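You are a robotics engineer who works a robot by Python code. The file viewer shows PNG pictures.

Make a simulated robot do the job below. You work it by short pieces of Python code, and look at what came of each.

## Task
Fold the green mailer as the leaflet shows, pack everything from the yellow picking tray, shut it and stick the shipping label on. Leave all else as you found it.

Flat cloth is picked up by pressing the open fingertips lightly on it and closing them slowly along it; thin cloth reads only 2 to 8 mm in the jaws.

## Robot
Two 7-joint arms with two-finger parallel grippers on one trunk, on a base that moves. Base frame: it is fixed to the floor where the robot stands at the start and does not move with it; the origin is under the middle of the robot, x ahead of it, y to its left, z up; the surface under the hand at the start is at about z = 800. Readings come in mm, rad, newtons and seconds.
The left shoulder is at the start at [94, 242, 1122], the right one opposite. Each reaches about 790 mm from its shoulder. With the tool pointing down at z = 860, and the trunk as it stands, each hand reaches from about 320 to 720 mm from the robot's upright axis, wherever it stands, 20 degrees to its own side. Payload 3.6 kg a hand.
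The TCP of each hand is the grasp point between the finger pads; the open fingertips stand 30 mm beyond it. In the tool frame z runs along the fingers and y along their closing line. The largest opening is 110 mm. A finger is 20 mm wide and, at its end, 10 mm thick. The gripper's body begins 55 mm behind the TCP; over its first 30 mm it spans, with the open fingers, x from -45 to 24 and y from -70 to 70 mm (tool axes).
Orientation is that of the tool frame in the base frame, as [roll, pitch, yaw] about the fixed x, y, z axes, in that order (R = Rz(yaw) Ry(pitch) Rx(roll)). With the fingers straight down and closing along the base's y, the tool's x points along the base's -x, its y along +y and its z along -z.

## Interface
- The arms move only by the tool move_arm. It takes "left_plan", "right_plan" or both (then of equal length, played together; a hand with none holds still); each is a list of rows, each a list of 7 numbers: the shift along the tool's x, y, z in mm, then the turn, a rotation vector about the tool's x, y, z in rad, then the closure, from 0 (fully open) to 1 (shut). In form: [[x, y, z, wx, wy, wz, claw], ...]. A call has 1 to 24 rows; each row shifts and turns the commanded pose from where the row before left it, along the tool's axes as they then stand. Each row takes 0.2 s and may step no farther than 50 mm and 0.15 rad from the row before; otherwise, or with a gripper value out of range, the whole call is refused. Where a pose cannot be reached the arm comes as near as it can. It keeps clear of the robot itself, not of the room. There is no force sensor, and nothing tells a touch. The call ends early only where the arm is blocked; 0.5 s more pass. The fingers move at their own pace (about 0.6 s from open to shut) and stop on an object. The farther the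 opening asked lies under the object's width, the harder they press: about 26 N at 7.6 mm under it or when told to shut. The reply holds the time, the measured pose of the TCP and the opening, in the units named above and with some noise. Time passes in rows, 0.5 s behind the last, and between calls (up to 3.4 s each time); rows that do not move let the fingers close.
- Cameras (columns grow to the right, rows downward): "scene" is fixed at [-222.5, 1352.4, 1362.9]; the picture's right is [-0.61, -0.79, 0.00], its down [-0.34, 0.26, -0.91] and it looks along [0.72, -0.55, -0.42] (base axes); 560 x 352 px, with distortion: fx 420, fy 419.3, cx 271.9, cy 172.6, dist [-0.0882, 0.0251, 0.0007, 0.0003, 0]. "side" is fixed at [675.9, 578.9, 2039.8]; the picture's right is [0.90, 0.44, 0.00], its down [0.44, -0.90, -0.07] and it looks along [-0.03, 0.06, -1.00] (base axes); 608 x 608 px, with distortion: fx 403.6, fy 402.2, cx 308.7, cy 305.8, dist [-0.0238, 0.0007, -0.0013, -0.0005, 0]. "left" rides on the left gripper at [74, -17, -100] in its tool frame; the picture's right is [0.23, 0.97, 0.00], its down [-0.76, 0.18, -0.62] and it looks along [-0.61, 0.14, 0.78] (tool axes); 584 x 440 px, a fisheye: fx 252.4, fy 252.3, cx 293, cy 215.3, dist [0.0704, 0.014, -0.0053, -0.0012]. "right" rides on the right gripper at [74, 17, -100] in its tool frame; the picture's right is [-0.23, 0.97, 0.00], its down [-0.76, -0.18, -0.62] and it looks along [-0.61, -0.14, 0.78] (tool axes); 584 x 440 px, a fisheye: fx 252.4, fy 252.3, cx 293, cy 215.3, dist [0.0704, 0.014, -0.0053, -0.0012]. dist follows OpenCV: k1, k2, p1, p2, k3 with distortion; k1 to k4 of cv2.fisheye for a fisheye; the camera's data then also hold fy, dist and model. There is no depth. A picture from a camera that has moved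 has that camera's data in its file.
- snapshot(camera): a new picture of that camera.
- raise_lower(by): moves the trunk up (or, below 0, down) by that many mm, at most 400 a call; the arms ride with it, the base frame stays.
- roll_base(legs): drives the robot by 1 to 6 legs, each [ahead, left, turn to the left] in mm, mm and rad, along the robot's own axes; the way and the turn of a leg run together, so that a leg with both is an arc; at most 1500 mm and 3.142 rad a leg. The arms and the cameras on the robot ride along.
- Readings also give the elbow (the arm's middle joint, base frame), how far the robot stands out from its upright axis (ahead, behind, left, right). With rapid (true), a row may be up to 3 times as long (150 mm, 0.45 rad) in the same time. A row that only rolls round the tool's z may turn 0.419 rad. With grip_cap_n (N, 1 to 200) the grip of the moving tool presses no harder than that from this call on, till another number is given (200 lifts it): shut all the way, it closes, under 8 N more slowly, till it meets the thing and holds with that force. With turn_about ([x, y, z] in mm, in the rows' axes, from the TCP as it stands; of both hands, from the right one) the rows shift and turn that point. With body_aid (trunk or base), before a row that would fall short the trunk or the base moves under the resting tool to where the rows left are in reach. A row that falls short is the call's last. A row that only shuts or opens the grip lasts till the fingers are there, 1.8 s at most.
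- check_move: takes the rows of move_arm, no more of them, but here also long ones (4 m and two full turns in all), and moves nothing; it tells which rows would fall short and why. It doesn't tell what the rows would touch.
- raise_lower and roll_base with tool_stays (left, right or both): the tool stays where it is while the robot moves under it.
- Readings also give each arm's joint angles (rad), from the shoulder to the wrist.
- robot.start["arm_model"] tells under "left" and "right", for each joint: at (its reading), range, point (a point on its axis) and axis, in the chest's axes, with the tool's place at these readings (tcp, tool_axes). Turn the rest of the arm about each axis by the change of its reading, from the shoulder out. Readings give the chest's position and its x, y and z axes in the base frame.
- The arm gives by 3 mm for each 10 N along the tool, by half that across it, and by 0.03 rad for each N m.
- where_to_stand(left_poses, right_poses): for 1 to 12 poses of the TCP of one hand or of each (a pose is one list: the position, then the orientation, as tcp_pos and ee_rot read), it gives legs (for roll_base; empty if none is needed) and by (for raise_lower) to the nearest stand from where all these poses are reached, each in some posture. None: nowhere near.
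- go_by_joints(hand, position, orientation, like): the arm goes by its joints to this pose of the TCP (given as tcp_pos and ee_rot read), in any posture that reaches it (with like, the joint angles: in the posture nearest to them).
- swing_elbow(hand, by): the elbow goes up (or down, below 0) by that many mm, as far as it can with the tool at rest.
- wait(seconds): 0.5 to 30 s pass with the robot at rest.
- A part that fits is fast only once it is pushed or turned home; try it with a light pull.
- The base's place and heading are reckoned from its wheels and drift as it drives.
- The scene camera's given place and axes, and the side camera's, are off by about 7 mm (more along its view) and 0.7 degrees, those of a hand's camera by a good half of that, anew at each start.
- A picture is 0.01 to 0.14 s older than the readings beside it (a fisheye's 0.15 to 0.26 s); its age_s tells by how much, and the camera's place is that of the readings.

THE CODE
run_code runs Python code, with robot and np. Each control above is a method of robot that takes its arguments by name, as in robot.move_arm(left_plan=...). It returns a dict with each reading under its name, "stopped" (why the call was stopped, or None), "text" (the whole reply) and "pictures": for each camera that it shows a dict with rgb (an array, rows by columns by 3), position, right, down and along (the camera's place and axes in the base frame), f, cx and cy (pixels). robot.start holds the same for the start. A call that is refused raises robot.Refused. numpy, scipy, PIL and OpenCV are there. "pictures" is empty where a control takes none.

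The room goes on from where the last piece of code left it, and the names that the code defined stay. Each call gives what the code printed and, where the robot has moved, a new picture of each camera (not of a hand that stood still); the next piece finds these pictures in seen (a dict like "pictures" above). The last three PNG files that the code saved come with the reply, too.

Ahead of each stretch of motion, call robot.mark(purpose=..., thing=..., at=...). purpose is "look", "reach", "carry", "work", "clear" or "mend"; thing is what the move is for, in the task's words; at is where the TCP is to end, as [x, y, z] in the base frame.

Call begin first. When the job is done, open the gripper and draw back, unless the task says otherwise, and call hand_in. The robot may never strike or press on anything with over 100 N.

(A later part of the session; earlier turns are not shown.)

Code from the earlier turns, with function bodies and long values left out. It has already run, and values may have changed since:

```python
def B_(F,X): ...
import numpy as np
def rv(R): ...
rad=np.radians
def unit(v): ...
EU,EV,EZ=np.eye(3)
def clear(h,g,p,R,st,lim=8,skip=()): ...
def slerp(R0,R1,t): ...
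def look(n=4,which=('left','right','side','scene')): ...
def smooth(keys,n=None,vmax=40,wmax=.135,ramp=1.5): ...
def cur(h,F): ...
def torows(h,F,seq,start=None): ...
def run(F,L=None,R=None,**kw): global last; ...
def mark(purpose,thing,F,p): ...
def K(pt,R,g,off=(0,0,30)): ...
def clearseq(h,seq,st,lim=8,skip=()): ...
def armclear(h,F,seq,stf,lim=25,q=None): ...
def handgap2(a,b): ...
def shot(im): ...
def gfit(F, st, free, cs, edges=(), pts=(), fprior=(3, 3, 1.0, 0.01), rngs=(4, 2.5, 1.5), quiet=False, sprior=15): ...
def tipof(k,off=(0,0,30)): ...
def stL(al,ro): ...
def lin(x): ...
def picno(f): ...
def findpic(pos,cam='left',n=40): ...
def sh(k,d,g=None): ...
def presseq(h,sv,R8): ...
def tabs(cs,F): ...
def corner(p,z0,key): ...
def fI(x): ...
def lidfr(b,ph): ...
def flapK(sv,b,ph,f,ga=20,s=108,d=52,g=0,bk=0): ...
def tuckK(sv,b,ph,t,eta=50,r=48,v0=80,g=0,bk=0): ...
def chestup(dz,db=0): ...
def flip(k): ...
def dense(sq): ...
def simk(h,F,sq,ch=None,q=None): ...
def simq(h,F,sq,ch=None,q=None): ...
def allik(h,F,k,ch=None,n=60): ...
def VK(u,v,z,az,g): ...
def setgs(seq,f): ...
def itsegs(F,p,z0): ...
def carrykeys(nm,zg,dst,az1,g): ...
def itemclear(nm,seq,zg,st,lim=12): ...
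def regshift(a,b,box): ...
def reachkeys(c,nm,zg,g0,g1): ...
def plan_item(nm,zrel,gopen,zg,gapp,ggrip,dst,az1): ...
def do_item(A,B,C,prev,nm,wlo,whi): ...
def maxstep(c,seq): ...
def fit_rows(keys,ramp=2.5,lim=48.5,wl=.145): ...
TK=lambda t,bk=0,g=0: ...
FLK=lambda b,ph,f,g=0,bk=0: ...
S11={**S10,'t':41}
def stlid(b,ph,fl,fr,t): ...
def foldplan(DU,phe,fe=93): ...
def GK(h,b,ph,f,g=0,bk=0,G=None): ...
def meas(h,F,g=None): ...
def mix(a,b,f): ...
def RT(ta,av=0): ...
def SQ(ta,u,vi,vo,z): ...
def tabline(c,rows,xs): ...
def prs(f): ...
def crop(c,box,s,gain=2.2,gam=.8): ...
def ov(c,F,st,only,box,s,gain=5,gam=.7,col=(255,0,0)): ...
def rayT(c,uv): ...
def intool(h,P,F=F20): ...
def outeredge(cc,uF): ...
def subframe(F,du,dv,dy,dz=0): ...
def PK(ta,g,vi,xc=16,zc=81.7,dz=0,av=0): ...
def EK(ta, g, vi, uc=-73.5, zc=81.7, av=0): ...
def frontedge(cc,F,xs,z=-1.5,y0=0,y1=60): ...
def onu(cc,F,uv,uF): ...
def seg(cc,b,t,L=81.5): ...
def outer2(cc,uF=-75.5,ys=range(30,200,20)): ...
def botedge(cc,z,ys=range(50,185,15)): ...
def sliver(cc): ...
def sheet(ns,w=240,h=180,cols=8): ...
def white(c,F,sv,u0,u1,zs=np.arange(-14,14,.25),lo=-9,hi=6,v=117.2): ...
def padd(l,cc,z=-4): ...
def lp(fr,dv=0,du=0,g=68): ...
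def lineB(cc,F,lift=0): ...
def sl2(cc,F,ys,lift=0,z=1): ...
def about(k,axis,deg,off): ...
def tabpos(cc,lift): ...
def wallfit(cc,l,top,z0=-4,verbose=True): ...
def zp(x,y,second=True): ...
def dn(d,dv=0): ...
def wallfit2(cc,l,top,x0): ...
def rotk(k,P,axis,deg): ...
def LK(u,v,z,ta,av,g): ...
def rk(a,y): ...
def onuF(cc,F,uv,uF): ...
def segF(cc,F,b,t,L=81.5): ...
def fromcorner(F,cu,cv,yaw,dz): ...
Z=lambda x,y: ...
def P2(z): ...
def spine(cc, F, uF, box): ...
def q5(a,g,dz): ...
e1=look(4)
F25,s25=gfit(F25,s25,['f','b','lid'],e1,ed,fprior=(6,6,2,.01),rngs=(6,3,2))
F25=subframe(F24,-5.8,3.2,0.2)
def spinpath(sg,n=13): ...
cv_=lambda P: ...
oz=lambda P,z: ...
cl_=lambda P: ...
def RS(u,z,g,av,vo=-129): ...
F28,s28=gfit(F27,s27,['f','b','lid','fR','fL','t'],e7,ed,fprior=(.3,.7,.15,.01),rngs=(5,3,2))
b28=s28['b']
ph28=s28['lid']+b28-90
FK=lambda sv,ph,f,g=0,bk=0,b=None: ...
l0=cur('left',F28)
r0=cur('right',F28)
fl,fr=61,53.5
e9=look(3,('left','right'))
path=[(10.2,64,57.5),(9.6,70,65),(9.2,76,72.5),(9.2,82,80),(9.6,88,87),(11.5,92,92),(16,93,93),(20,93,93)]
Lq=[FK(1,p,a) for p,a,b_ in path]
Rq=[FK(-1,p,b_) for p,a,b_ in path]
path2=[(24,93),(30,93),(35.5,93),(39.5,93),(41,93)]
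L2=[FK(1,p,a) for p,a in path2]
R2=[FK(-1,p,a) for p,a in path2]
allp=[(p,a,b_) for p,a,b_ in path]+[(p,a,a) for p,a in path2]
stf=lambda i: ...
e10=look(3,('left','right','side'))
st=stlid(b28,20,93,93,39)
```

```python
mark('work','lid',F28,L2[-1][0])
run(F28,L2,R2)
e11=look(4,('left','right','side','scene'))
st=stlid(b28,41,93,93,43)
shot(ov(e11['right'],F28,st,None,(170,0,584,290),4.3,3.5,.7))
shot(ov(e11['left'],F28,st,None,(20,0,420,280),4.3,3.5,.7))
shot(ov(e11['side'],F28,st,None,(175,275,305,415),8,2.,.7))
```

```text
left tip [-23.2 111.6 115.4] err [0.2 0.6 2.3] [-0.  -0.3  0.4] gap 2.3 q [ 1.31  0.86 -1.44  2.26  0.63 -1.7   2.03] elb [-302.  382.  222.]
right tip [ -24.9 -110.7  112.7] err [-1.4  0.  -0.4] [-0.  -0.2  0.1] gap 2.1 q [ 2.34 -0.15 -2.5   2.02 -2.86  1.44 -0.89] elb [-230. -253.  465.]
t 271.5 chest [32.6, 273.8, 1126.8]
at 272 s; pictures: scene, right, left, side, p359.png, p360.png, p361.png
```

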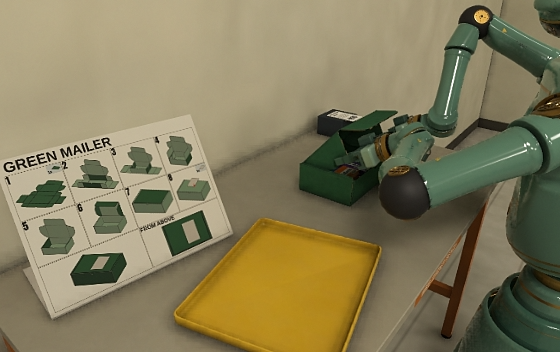

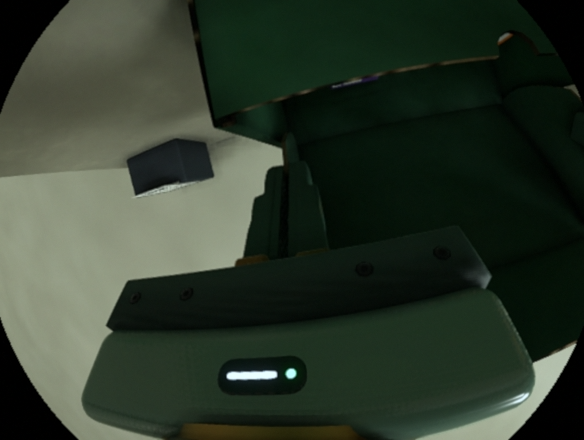

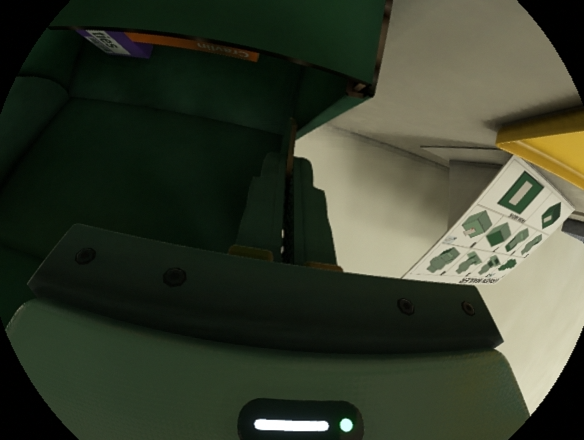

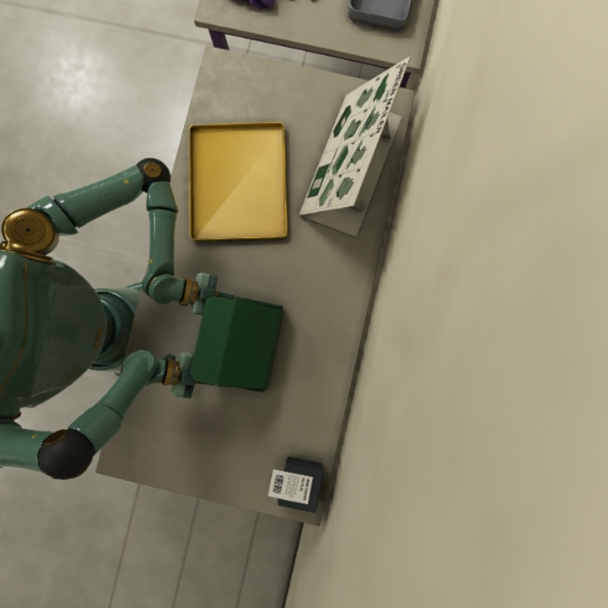

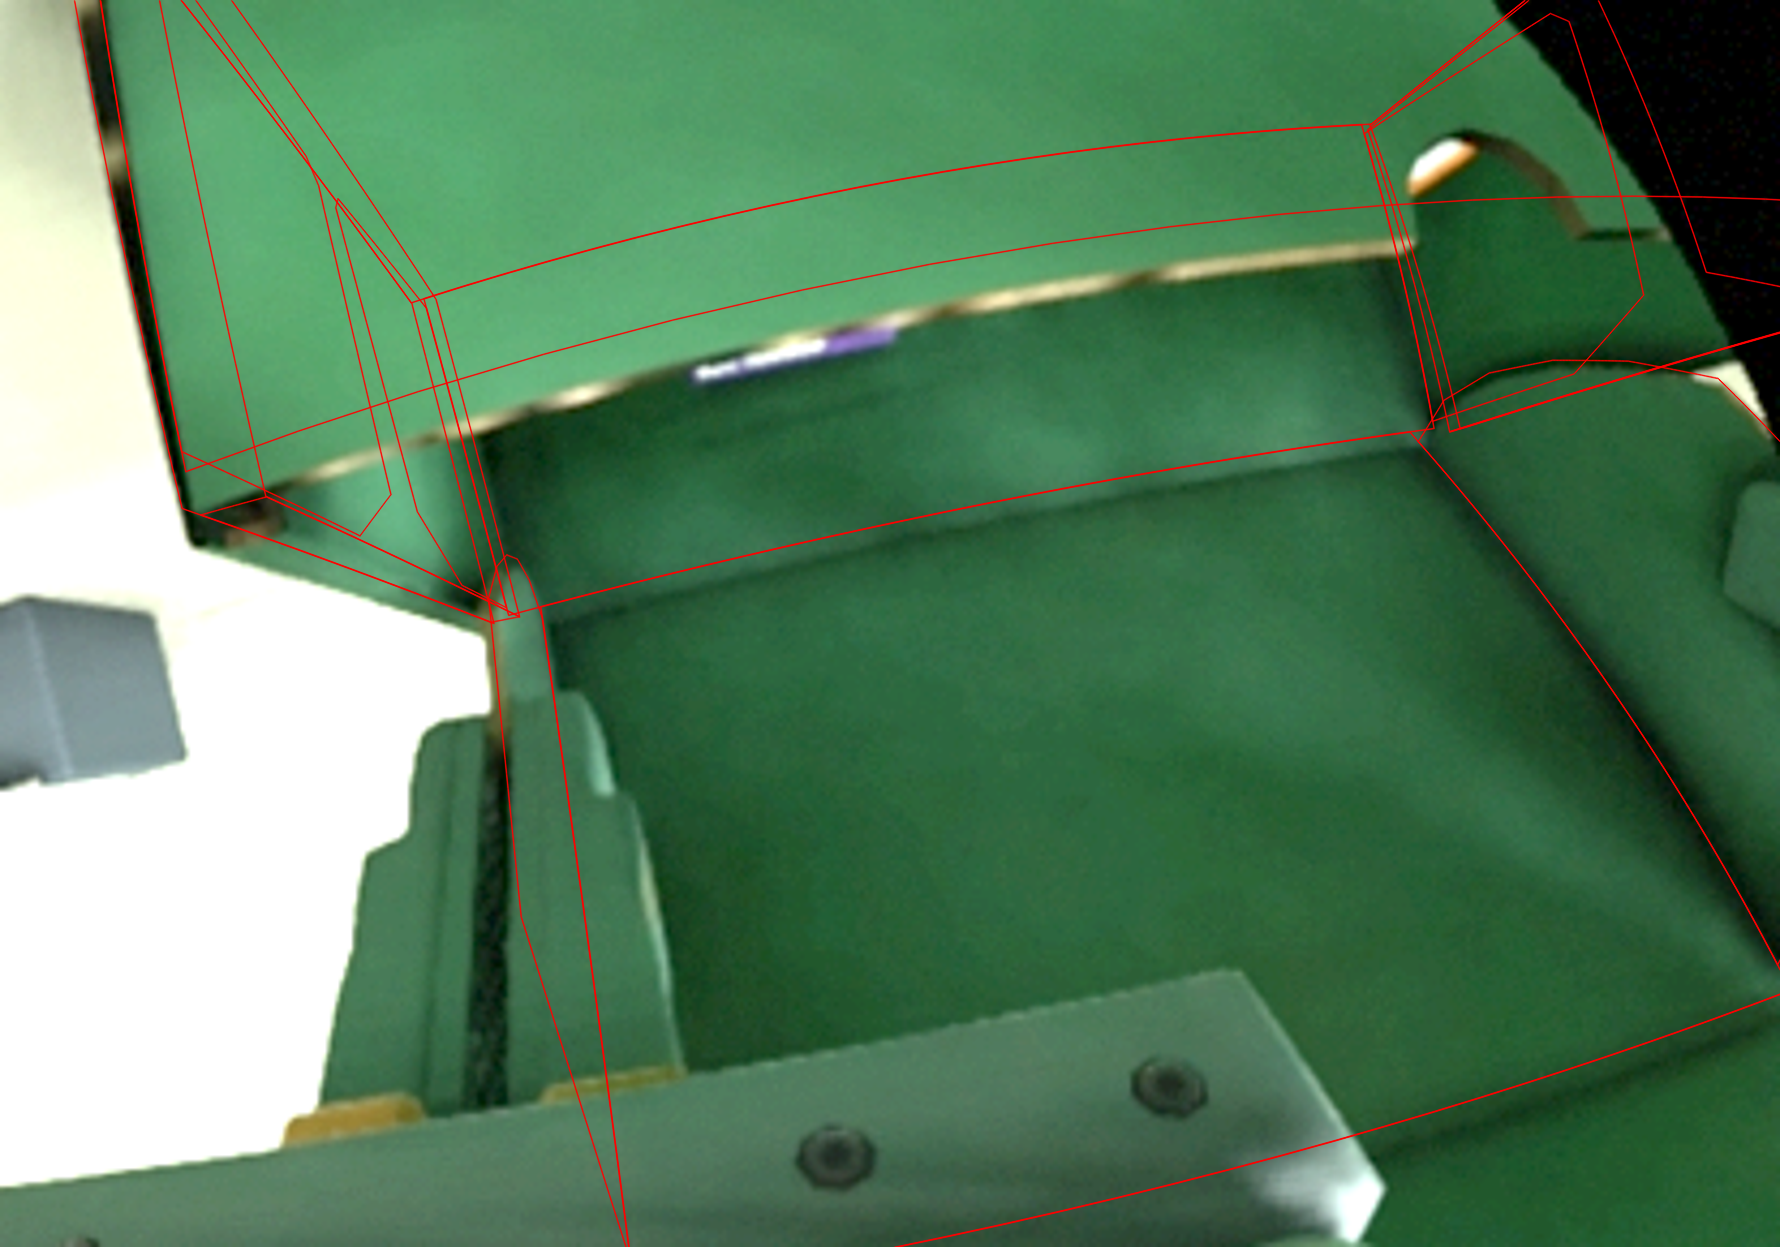

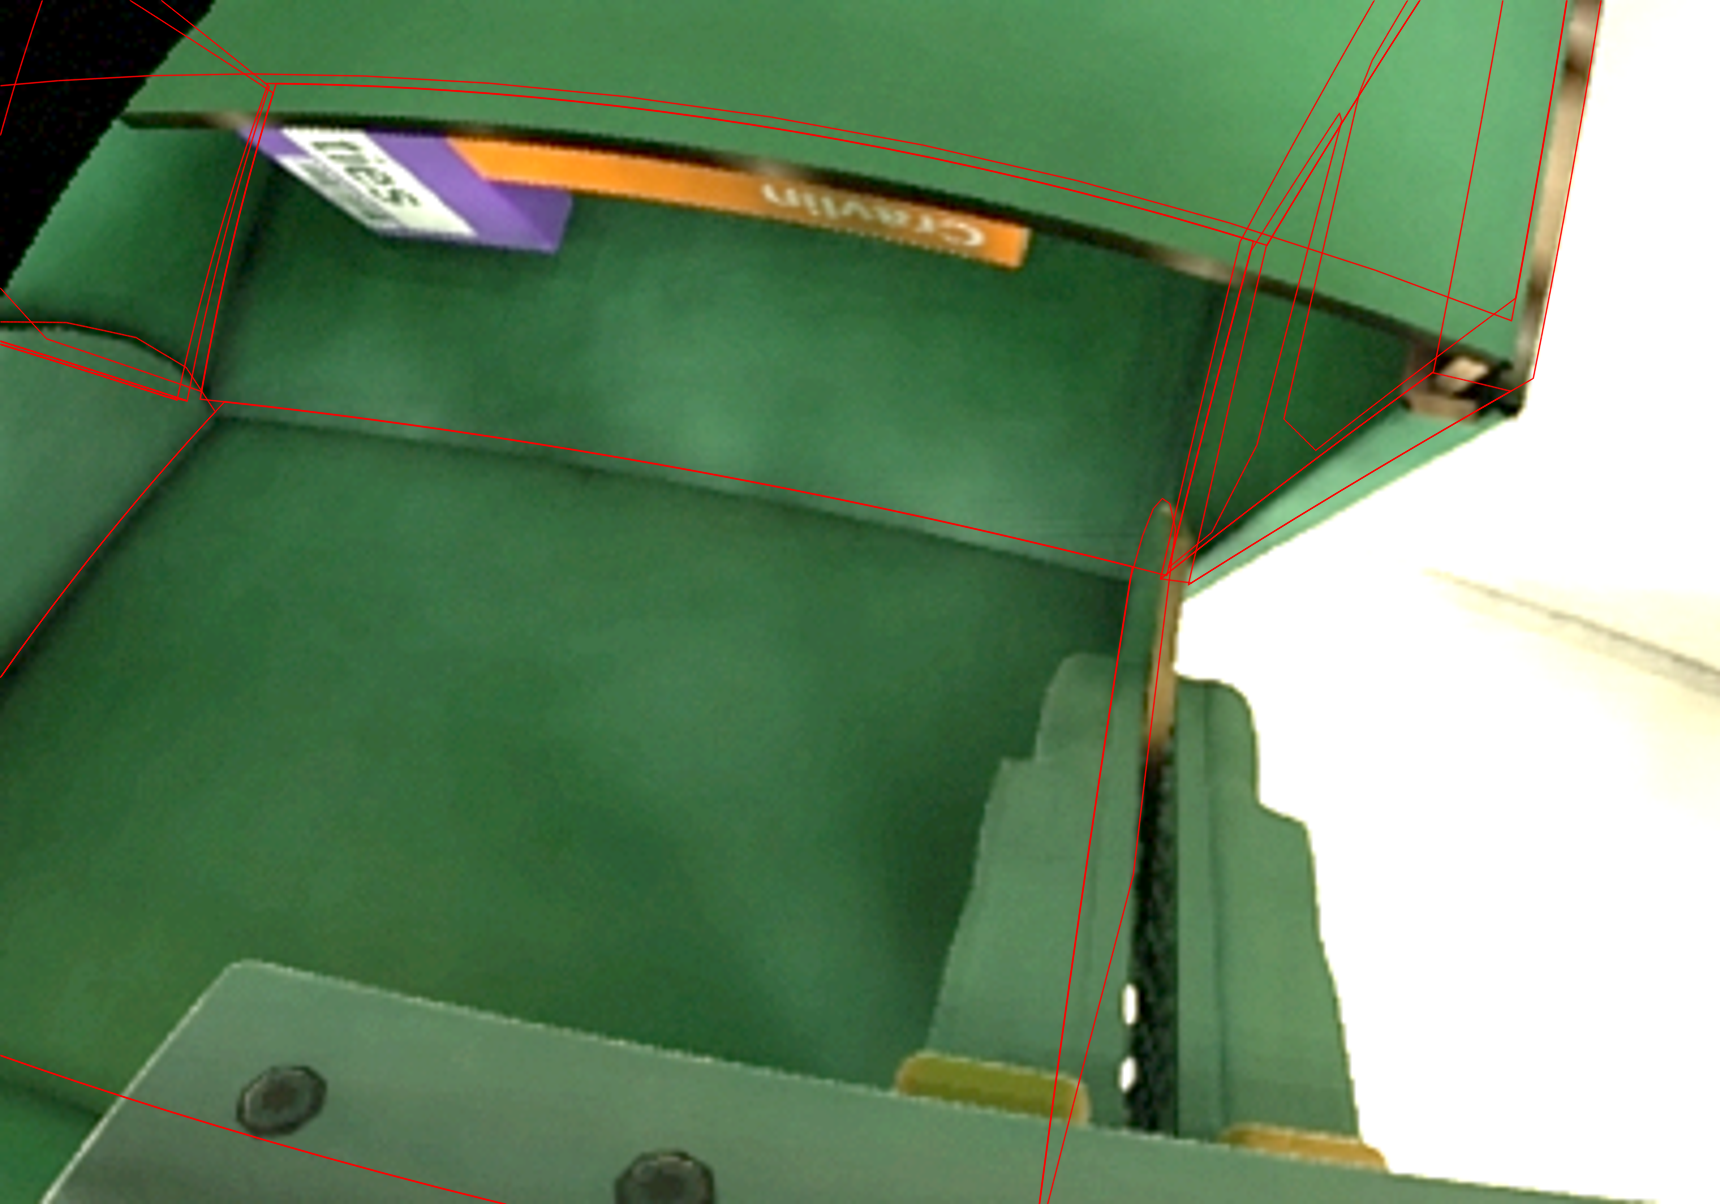

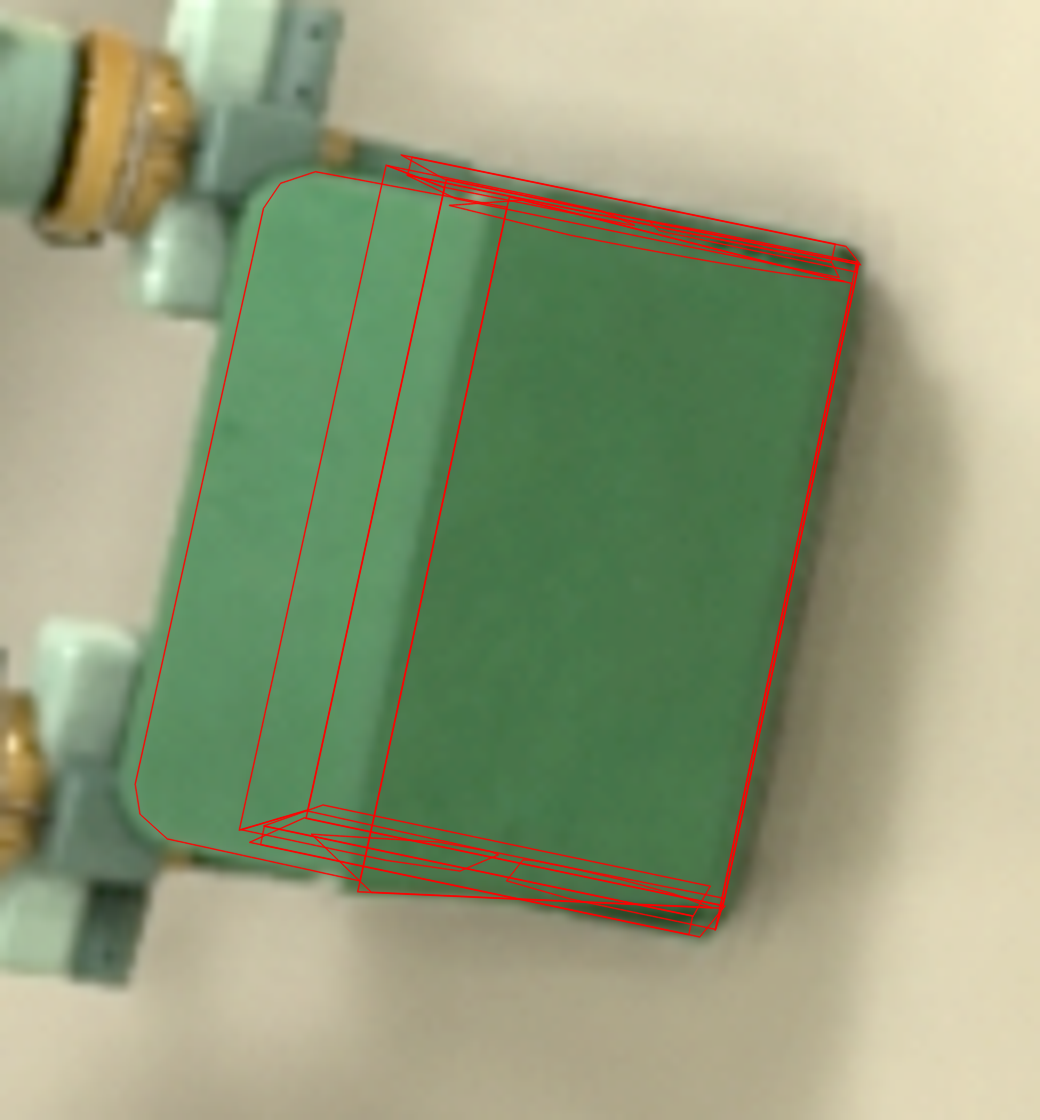

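```python
a=crop(e1['scene'],(290,110,400,215),8,3,.7); b_=ov(e11['scene'],F28,st,('base','sL','f','b','lid','t'),(290,110,400,215),8,3,.7)
shot(np.hstack([ov(e1['scene'],F25,s25,('base','sL','f','b','lid','t'),(290,110,400,215),8,3,.7),b_]))
cl=e11['left']; cr=e11['right']
Lp=lambda P:np.array(P,float)/4.3+[20,0]-.5; Rp=lambda P:np.array(P,float)/4.3+[170,0]-.5
print('L outer wall front top', [onuF(cl,F28,Lp([(1518,410)]),u).round(1).tolist() for u in (-82,-77,-72)])
print('R outer wall front top', [onuF(cr,F28,Rp([(192,545)]),u).round(1).tolist() for u in (-82,-77,-72)])
shot(np.hstack([crop(cl,(330,0,430,130),7,3,.7),crop(cr,(160,0,260,130),7,3,.7)]))
print(B_(F28,cl['position']),B_(F28,cr['position']))
```

```text
L outer wall front top [[[-82.0, 125.9, 83.4]], [[-77.0, 128.0, 81.4]], [[-72.0, 130.0, 79.4]]]
R outer wall front top [[[-82.0, -125.1, 84.1]], [[-77.0, -127.2, 82.7]], [[-72.0, -129.3, 81.4]]]
[-159.22   94.38  114.54] [-174.25  -86.15  108.97]
at 272 s; pictures: p362.png, p363.png
```

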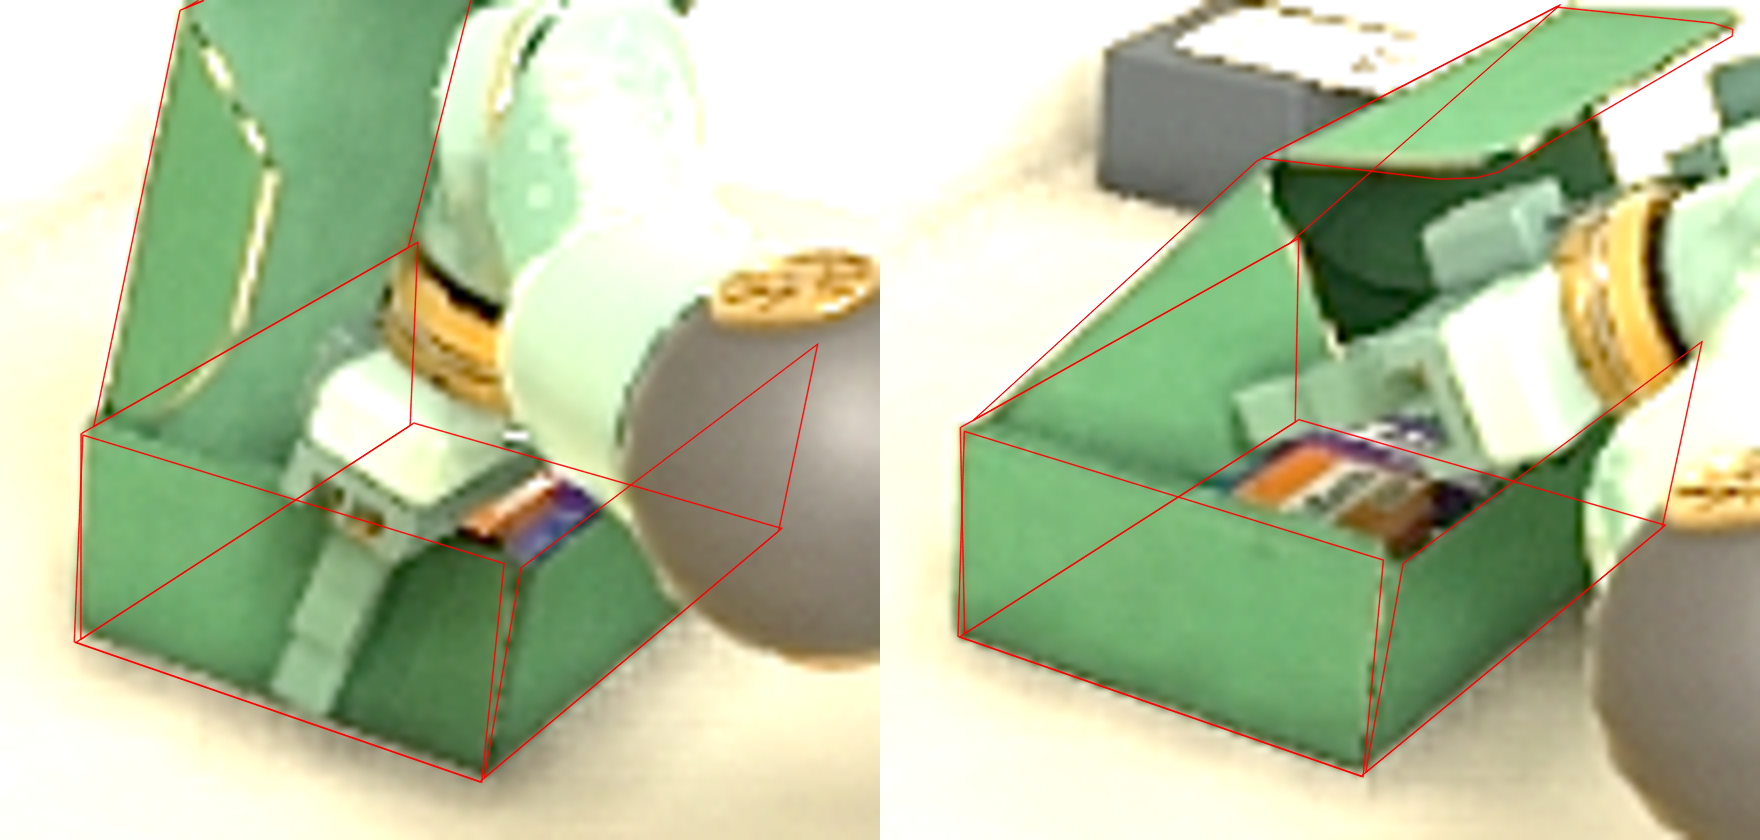

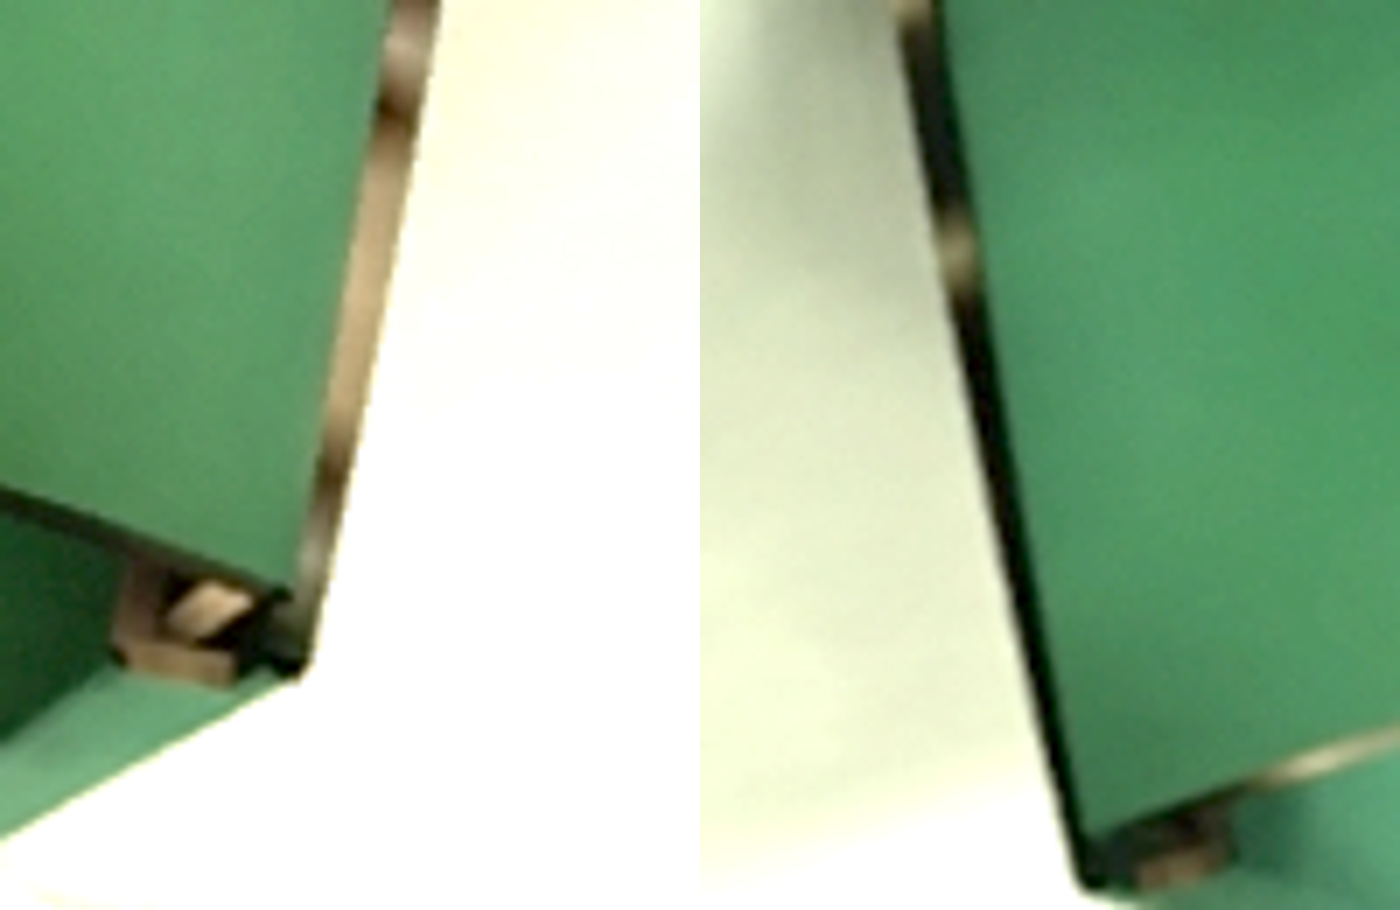

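```python
F29=subframe(F28,3,0,0,2); st=stlid(88.5,41.5,93,93,38); st['f']=86
ed=[('left','f',(80.2,20),(80.2,115),1),('right','f',(80.2,-115),(80.2,-20),1),('left','sL',(81.5,-70),(81.5,60),1),('right','sR',(81.5,-70),(81.5,60),1),('left','sL',(30,-82),(80,-82),1),('right','sR',(30,-82),(80,-82),1),
('left','lid',(0,-100),(0,100),0),('right','lid',(0,-100),(0,100),0),('right','lid',(159.5,-20),(159.5,60),0),('right','t',(75.5,-50),(75.5,0),1),
('side','lid',(159.5,-110),(159.5,110),1),('side','t',(75.5,-40),(75.5,40),1),('side','b',(0,-114),(0,114),1),('scene','sL',(0,-80),(0,80),1),('scene','sL',(0,82),(81,82),1),('scene','lid',(20,114),(159,114),1),('scene','t',(0,110.5),(62,109),1),('scene','t',(0,-110.5),(62,-109),1),('scene','f',(0,30),(0,122),1)]
F29,s29=gfit(F29,st,['f','b','lid','t'],e11,ed,fprior=(3,2,.7,2),rngs=(4,2.5,1.5))
b29=s29['b']; ph29=s29['lid']+b29-90; print(ph29,B_(F28,F29['o']),F29['ang']-F28['ang'],lidfr(b29,ph29)[0])
shot(ov(e11['right'],F29,s29,None,(170,0,584,380),3.6,3.5,.7))
shot(ov(e11['left'],F29,s29,None,(0,0,420,300),4,3.5,.7))
shot(np.hstack([ov(e11['side'],F29,s29,None,(175,275,305,405),7,2.,.7),ov(e11['scene'],F29,s29,('base','sL','f','b','lid','t'),(285,100,415,230),7,3,.7)]))
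```

```text
{'f': 84.0, 'b': 89.8, 'lid': 42.0, 't': 37.8} dF [-0.12 -0.5   0.18  1.64] n [13, 12, 19, 19, 4, 4, 24, 11, 5, 11, 24, 23, 11, 20, 7, 9, 13] med 0.54 ptres []
41.79724246620731 [ 2.88 -0.5   3.64] 0.18118925689044119 [81.56  0.   79.2 ]
at 272 s; pictures: p364.png, p365.png, p366.png
```

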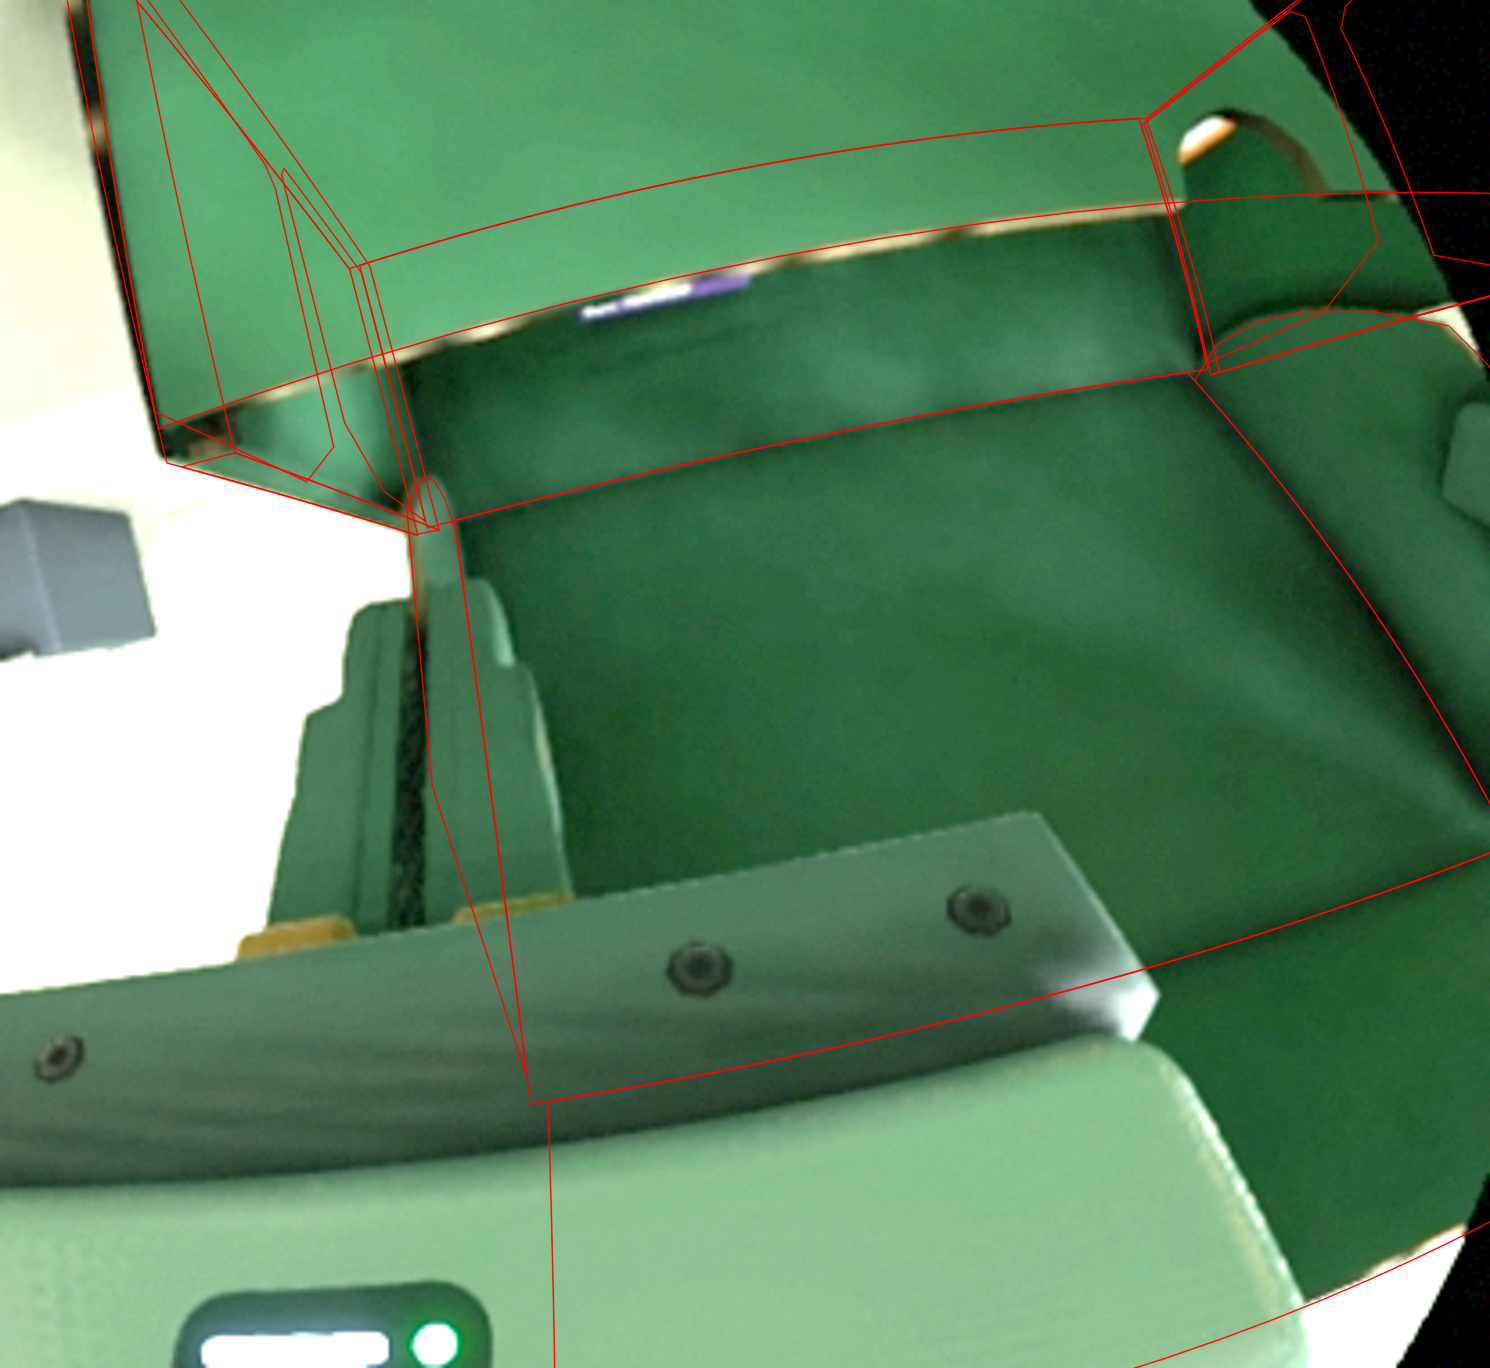

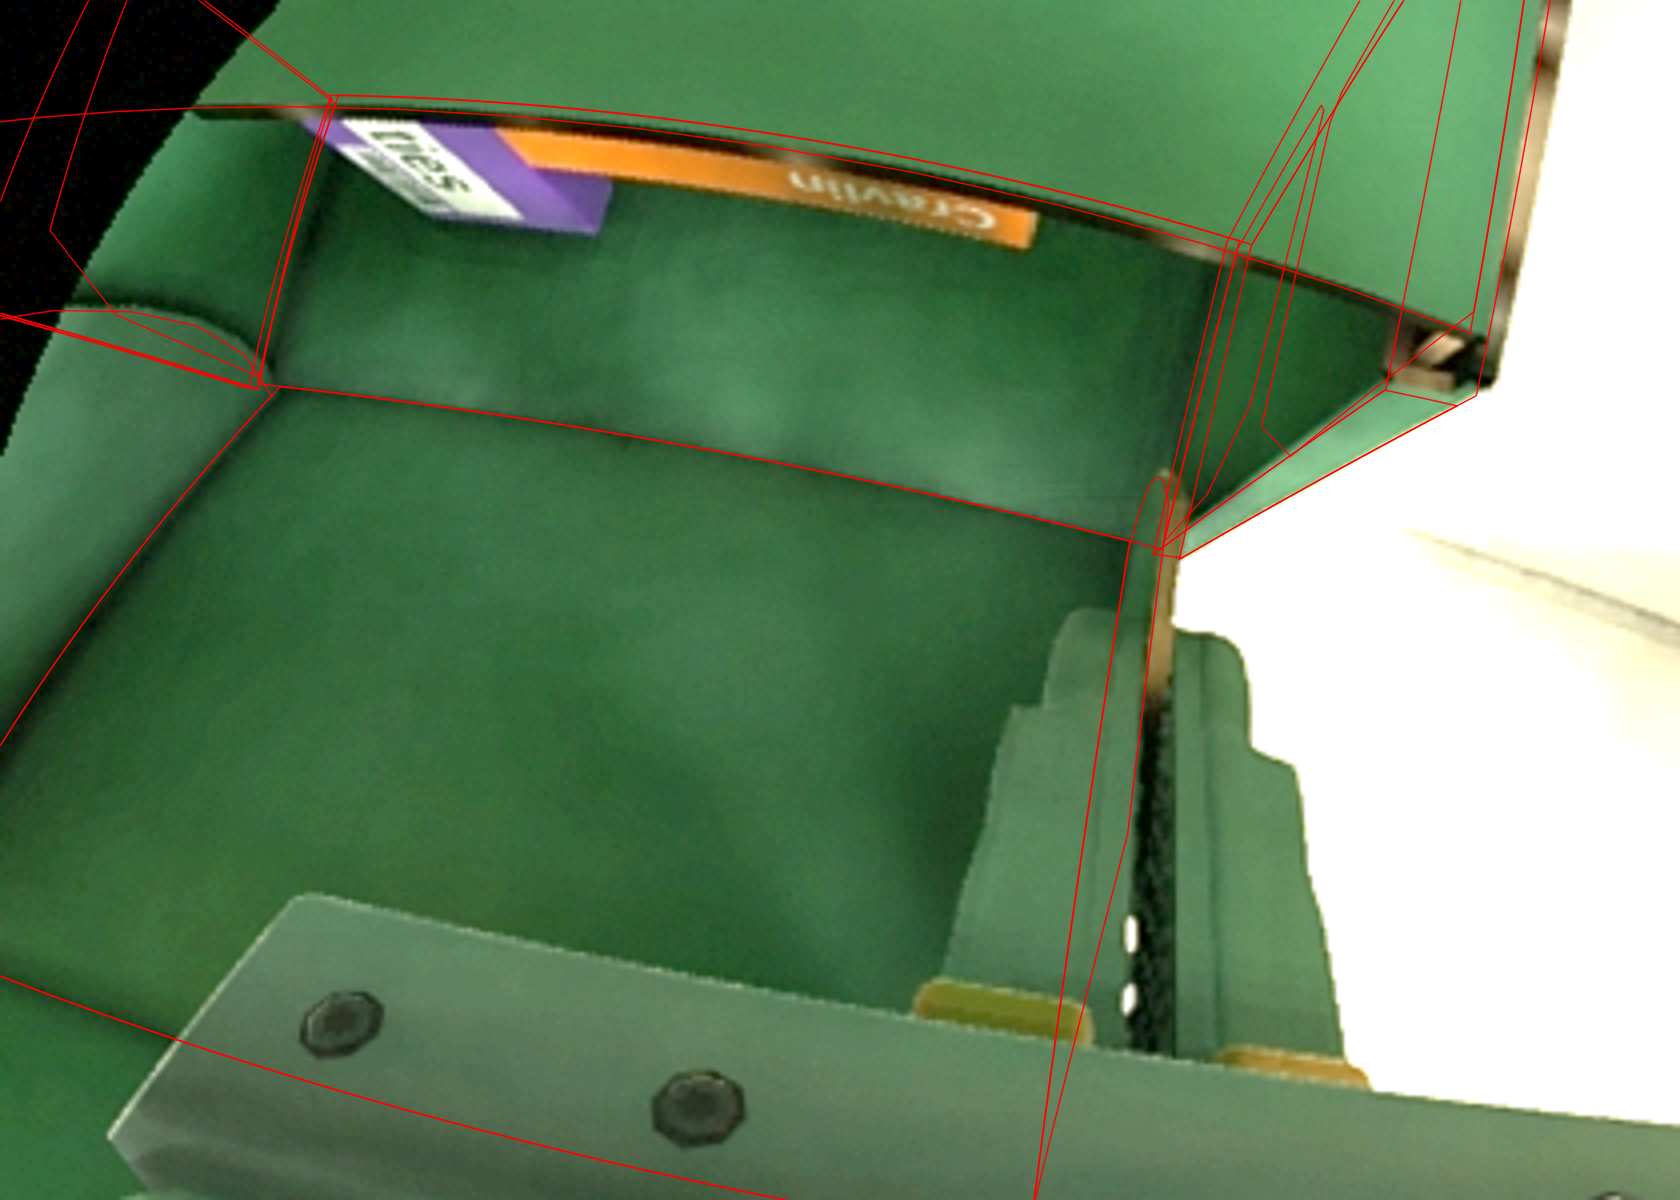

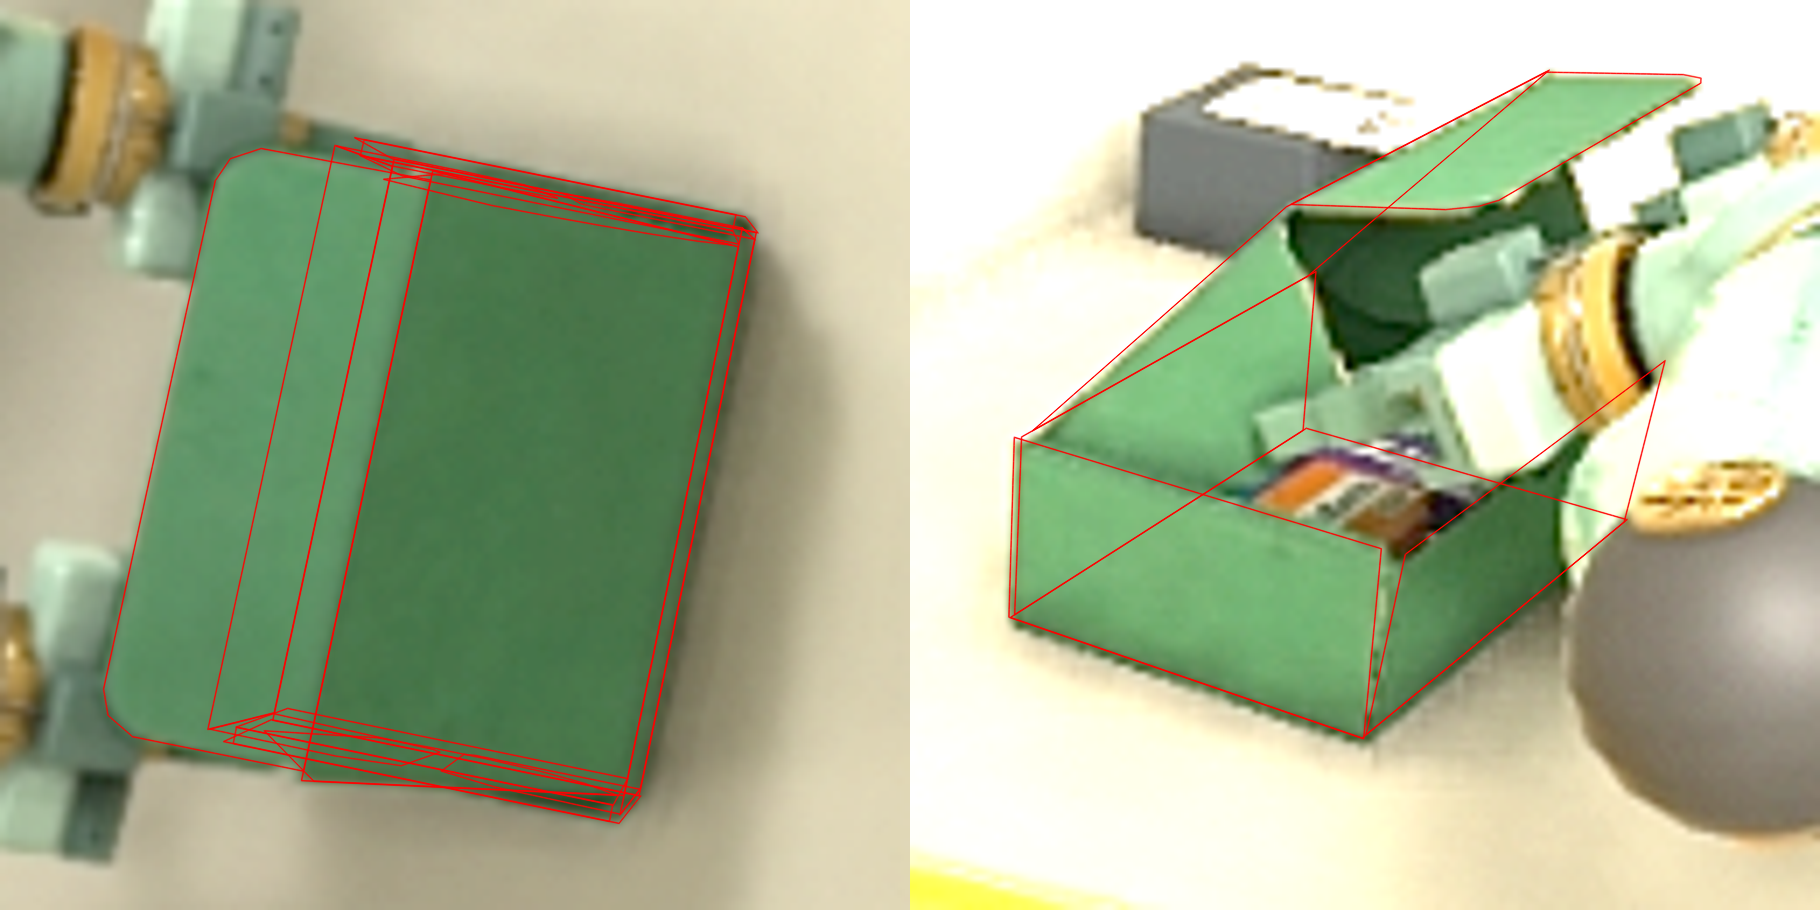

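```python
S11.update(f=85)
def STpts(ph,t,sA=111,rB=46,b=None):
    H,es,n=lidfr(b or b29,ph); er=es*np.cos(rad(t))+n*np.sin(rad(t)); nt=-es*np.sin(rad(t))+n*np.cos(rad(t))
    C=H+159.5*es; return H+sA*es-1.15*n, C+rB*er-1.15*nt, C+75.5*er, C
def ST(ph,t,sA=111,rB=46,v=0,bk=0,dg=0,b=None):
    A,B,T,C=STpts(ph,t,sA,rB,b); y=unit(A-B); z=np.cross(EV,y); R=np.c_[EV,y,z]
    return K((A+B)/2+v*EV-bk*z,R,np.linalg.norm(A-B)+dg)
PH0=47.8
arc=[(48.8,49),(50.3,59),(52,69),(53.8,79),(55.7,89),(57.6,98),(59,104)]
for p,t in [(PH0,38)]+arc+[(62,104),(65,103),(67.5,101.5)]:
    k=ST(p,t); A,B,T,C=STpts(p,t); print(p,t,'tip',tipof(k),'tilt',round(np.degrees(np.arctan2(k[1][0,2],-k[1][2,2])),1),'g',round(k[2],1),'T',T[[0,2]].round(1),clear('right',k[2],k[0],k[1],stlid(b29,p,90,90,t),12))
r0=cur('right',F29); zt=r0[1][:,2]
kS=ST(PH0,38,bk=14)
def flight(mid):
    a=sh(r0,-zt*42+[0,-3,0],22)
    ks=[r0,a]+[K(p,slerp(r0[1],kS[1],f),g) for p,f,g in mid]+[kS]
    return ks
ks=flight([((-78,-150,148),.12,40),((-72,-178,200),.38,60),((-52,-135,250),.68,80),((-32,-45,232),.93,kS[2])])
print(np.degrees(np.linalg.norm(rv(r0[1].T@kS[1]))))
Rq=smooth(ks,n=15,vmax=40,wmax=.25,ramp=2); print(maxstep(r0,Rq))
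print([tipof(k).tolist() for k in Rq])
clearseq('right',Rq,stlid(b29,41.8,90,90,38),10,skip=()); print('--'); clearseq('right',Rq[5:],stlid(b29,PH0,90,90,38),10)
o,q=simq('right',F29,[r0]+Rq+[ST(p,t) for p,t in arc+[(67.5,101.5)]]); print(o,q.round(2))
armclear('right',F29,Rq,stlid(b29,41.8,90,90,38))
```

```text
47.8 38 tip [-41.1   0.  172.7] tilt -23.7 g 90.1 T [-111.9  191.9] ['lid:tip+:1', 't:tip-:1']
48.8 49 tip [-42.7   0.  166.2] tilt -17.4 g 87.0 T [-113.3  174. ] ['lid:tip+:1', 't:tip-:1']
50.3 59 tip [-44.   0. 159.] tilt -11.0 g 83.4 T [-112.4  156.1] ['lid:tip+:1', 't:tip-:1']
52 69 tip [-44.7   0.  151.6] tilt -4.5 g 79.2 T [-108.8  138.5] ['lid:tip+:1', 't:tip-:1']
53.8 79 tip [-44.5   0.  144.3] tilt 2.1 g 74.4 T [-102.5  122.1] ['lid:tip+:2', 't:tip-:1']
55.7 89 tip [-43.6   0.  137.5] tilt 8.7 g 69.0 T [-93.8 107.5] ['lid:tip+:2', 't:tip-:1']
57.6 98 tip [-42.4   0.  131.4] tilt 14.9 g 63.8 T [-84.3  95.9] ['lid:tip+:2', 't:tip-:1']
59 104 tip [-41.4   0.  127.5] tilt 19.1 g 60.0 T [-77.2  89.1] ['lid:tip+:2', 't:tip-:1']
62 104 tip [-43.7   0.  121. ] tilt 22.1 g 60.0 T [-77.5  80.8] ['lid:tip+:2', 't:tip-:1']
65 103 tip [-46.1   0.  114.5] tilt 24.7 g 60.7 T [-78.7  72.8] ['lid:tip+:2', 't:tip-:1']
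67.5 101.5 tip [-48.1   0.  109. ] tilt 26.4 g 61.6 T [-80.2  66.1] ['f:tip-:11', 'lid:tip+:2', 't:tip-:1']
115.12766865163894
(np.float64(36.09312462817121), np.float64(0.20180555844995168))
[[-36.0, -110.3, 113.0], [-58.4, -111.5, 124.3], [-73.4, -130.9, 138.6], [-78.6, -156.3, 154.7], [-76.7, -170.2, 175.3], [-72.7, -177.6, 196.2], [-68.0, -174.1, 216.5], [-60.8, -159.2, 237.8], [-53.3, -139.0, 249.7], [-44.7, -113.3, 247.9], [-35.0, -78.5, 241.3], [-31.9, -45.7, 232.3], [-33.4, -21.2, 214.1], [-34.9, -5.0, 193.1], [-35.5, 0.0, 185.6]]
right 0 ['fR:tip-:-3', 't:motor:9']
right 1 ['fR:tip-:5']
right 13 ['lid:tip+:7', 't:tip-:2']
right 14 ['lid:tip+:2', 't:tip-:-4']
--
1:q5 0.00 | 2:q5 0.00 | 3:q5 0.14 | 4:q3 0.29 | 5:q3 0.41 | 6:q3 0.51 | 7:q3 0.59 | 8:q2 0.59 | 9:q2 0.49 | 10:q2 0.36 | 11:q2 0.11 | 12:E24 | 13:E37 | 14:E45 | 15:E47 | 16:E25 | 17:q2 0.07 | 18:q2 0.20 | 19:q2 0.27 | 20:q2 0.32 | 21:q2 0.34 | 22:q2 0.35 | 23:q2 0.35 [ 2.02 -0.05 -1.9   1.5  -2.21  1.49 -0.38]
right 11 forearm [] 21.1
right 12 forearm [] 33.6
right 13 forearm [] 41.6
right 14 forearm [] 43.9
at 272 s; pictures: none, as the robot has not moved
```

```python
LEAN=24; V0=-12
def ST(ph,t,sA=111,rB=46,v=None,bk=0,dg=0,b=None,lean=None):
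    v=V0 if v is None else v; lean=LEAN if lean is None else lean
    A,B,T,C=STpts(ph,t,sA,rB,b); y=unit(A-B); z0=np.cross(EV,y); z=z0*np.cos(rad(lean))+EV*np.sin(rad(lean)); R=np.c_[np.cross(y,z),y,z]
    return K((A+B)/2+v*EV-(bk+7.5*np.sin(rad(lean)))*z0,R,np.linalg.norm(A-B)+dg)
for LEAN in (18,24,30):
    kS=ST(PH0,38,bk=16)
    ks=flight([((-78,-150,148),.12,40),((-72,-178,200),.38,60),((-52,-140,246),.68,80),((-34,-55,232),.93,kS[2])])
    Rq=smooth(ks,n=14,vmax=40,wmax=.25,ramp=2)
    o,q=simq('right',F29,[r0]+Rq+[ST(PH0,38)]+[ST(p,t) for p,t in arc+[(67.5,101.5)]]); print(LEAN,o,q.round(2))
LEAN=24; kS=ST(PH0,38,bk=16)
ks=flight([((-78,-150,148),.12,40),((-72,-178,200),.38,60),((-52,-140,246),.68,80),((-34,-55,232),.93,kS[2])])
Rq=smooth(ks,n=14,vmax=40,wmax=.25,ramp=2); print(maxstep(r0,Rq))
clearseq('right',Rq[:7],stlid(b29,41.8,90,90,38),14,skip=()); print('--'); clearseq('right',Rq[4:],stlid(b29,PH0,90,90,38),14)
armclear('right',F29,Rq,stlid(b29,41.8,90,90,38))
print(robot.check_move(right_plan=torows('right',F29,Rq+[ST(PH0,38)]+[ST(p,t) for p,t in arc+[(67.5,101.5)]]))['text'])
```

```text
18 1:q5 0.00 | 2:q5 0.01 | 3:q5 0.17 | 4:q4 0.34 | 5:q4 0.44 | 6:q4 0.59 | 7:q1 0.65 | 8:q1 0.69 | 9:q2 0.62 | 10:q2 0.50 | 11:q2 0.34 | 12:q2 0.20 | 13:E5 | 14:E10 | 15:q2 0.17 | 16:q2 0.34 | 17:q2 0.43 | 18:q2 0.50 | 19:q2 0.55 | 20:q2 0.58 | 21:q2 0.60 | 22:q2 0.61 | 23:q2 0.62 [ 1.95  0.22 -1.84  1.73 -2.24  1.16 -0.28]
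24 1:q5 0.00 | 2:q5 0.01 | 3:q5 0.18 | 4:q4 0.34 | 5:q4 0.44 | 6:q4 0.59 | 7:q1 0.67 | 8:q1 0.71 | 9:q2 0.67 | 10:q2 0.57 | 11:q2 0.44 | 12:q2 0.35 | 13:q2 0.30 | 14:q2 0.28 | 15:q2 0.33 | 16:q2 0.44 | 17:q2 0.51 | 18:q2 0.57 | 19:q2 0.62 | 20:q2 0.65 | 21:q2 0.67 | 22:q2 0.69 | 23:q5 0.60 [ 1.89  0.3  -1.79  1.77 -2.26  1.08 -0.3 ]
30 1:q5 0.00 | 2:q5 0.01 | 3:q5 0.18 | 4:q4 0.33 | 5:q4 0.43 | 6:q4 0.58 | 7:q1 0.69 | 8:q1 0.73 | 9:q2 0.72 | 10:q2 0.63 | 11:q2 0.52 | 12:q2 0.45 | 13:q2 0.41 | 14:q2 0.40 | 15:q2 0.44 | 16:q2 0.52 | 17:q2 0.58 | 18:q2 0.63 | 19:q2 0.68 | 20:q2 0.71 | 21:q2 0.74 | 22:q2 0.75 | 23:q5 0.60 [ 1.82  0.36 -1.74  1.79 -2.26  0.99 -0.33]
(np.float64(37.645834220268824), np.float64(0.2281854897907887))
right 0 ['fR:tip-:-3', 't:motor:9']
right 1 ['fR:tip-:7', 't:motor:14']
right 3 ['t:fing+:14']
--
every row is in reach
at 272 s; pictures: scene, side
```

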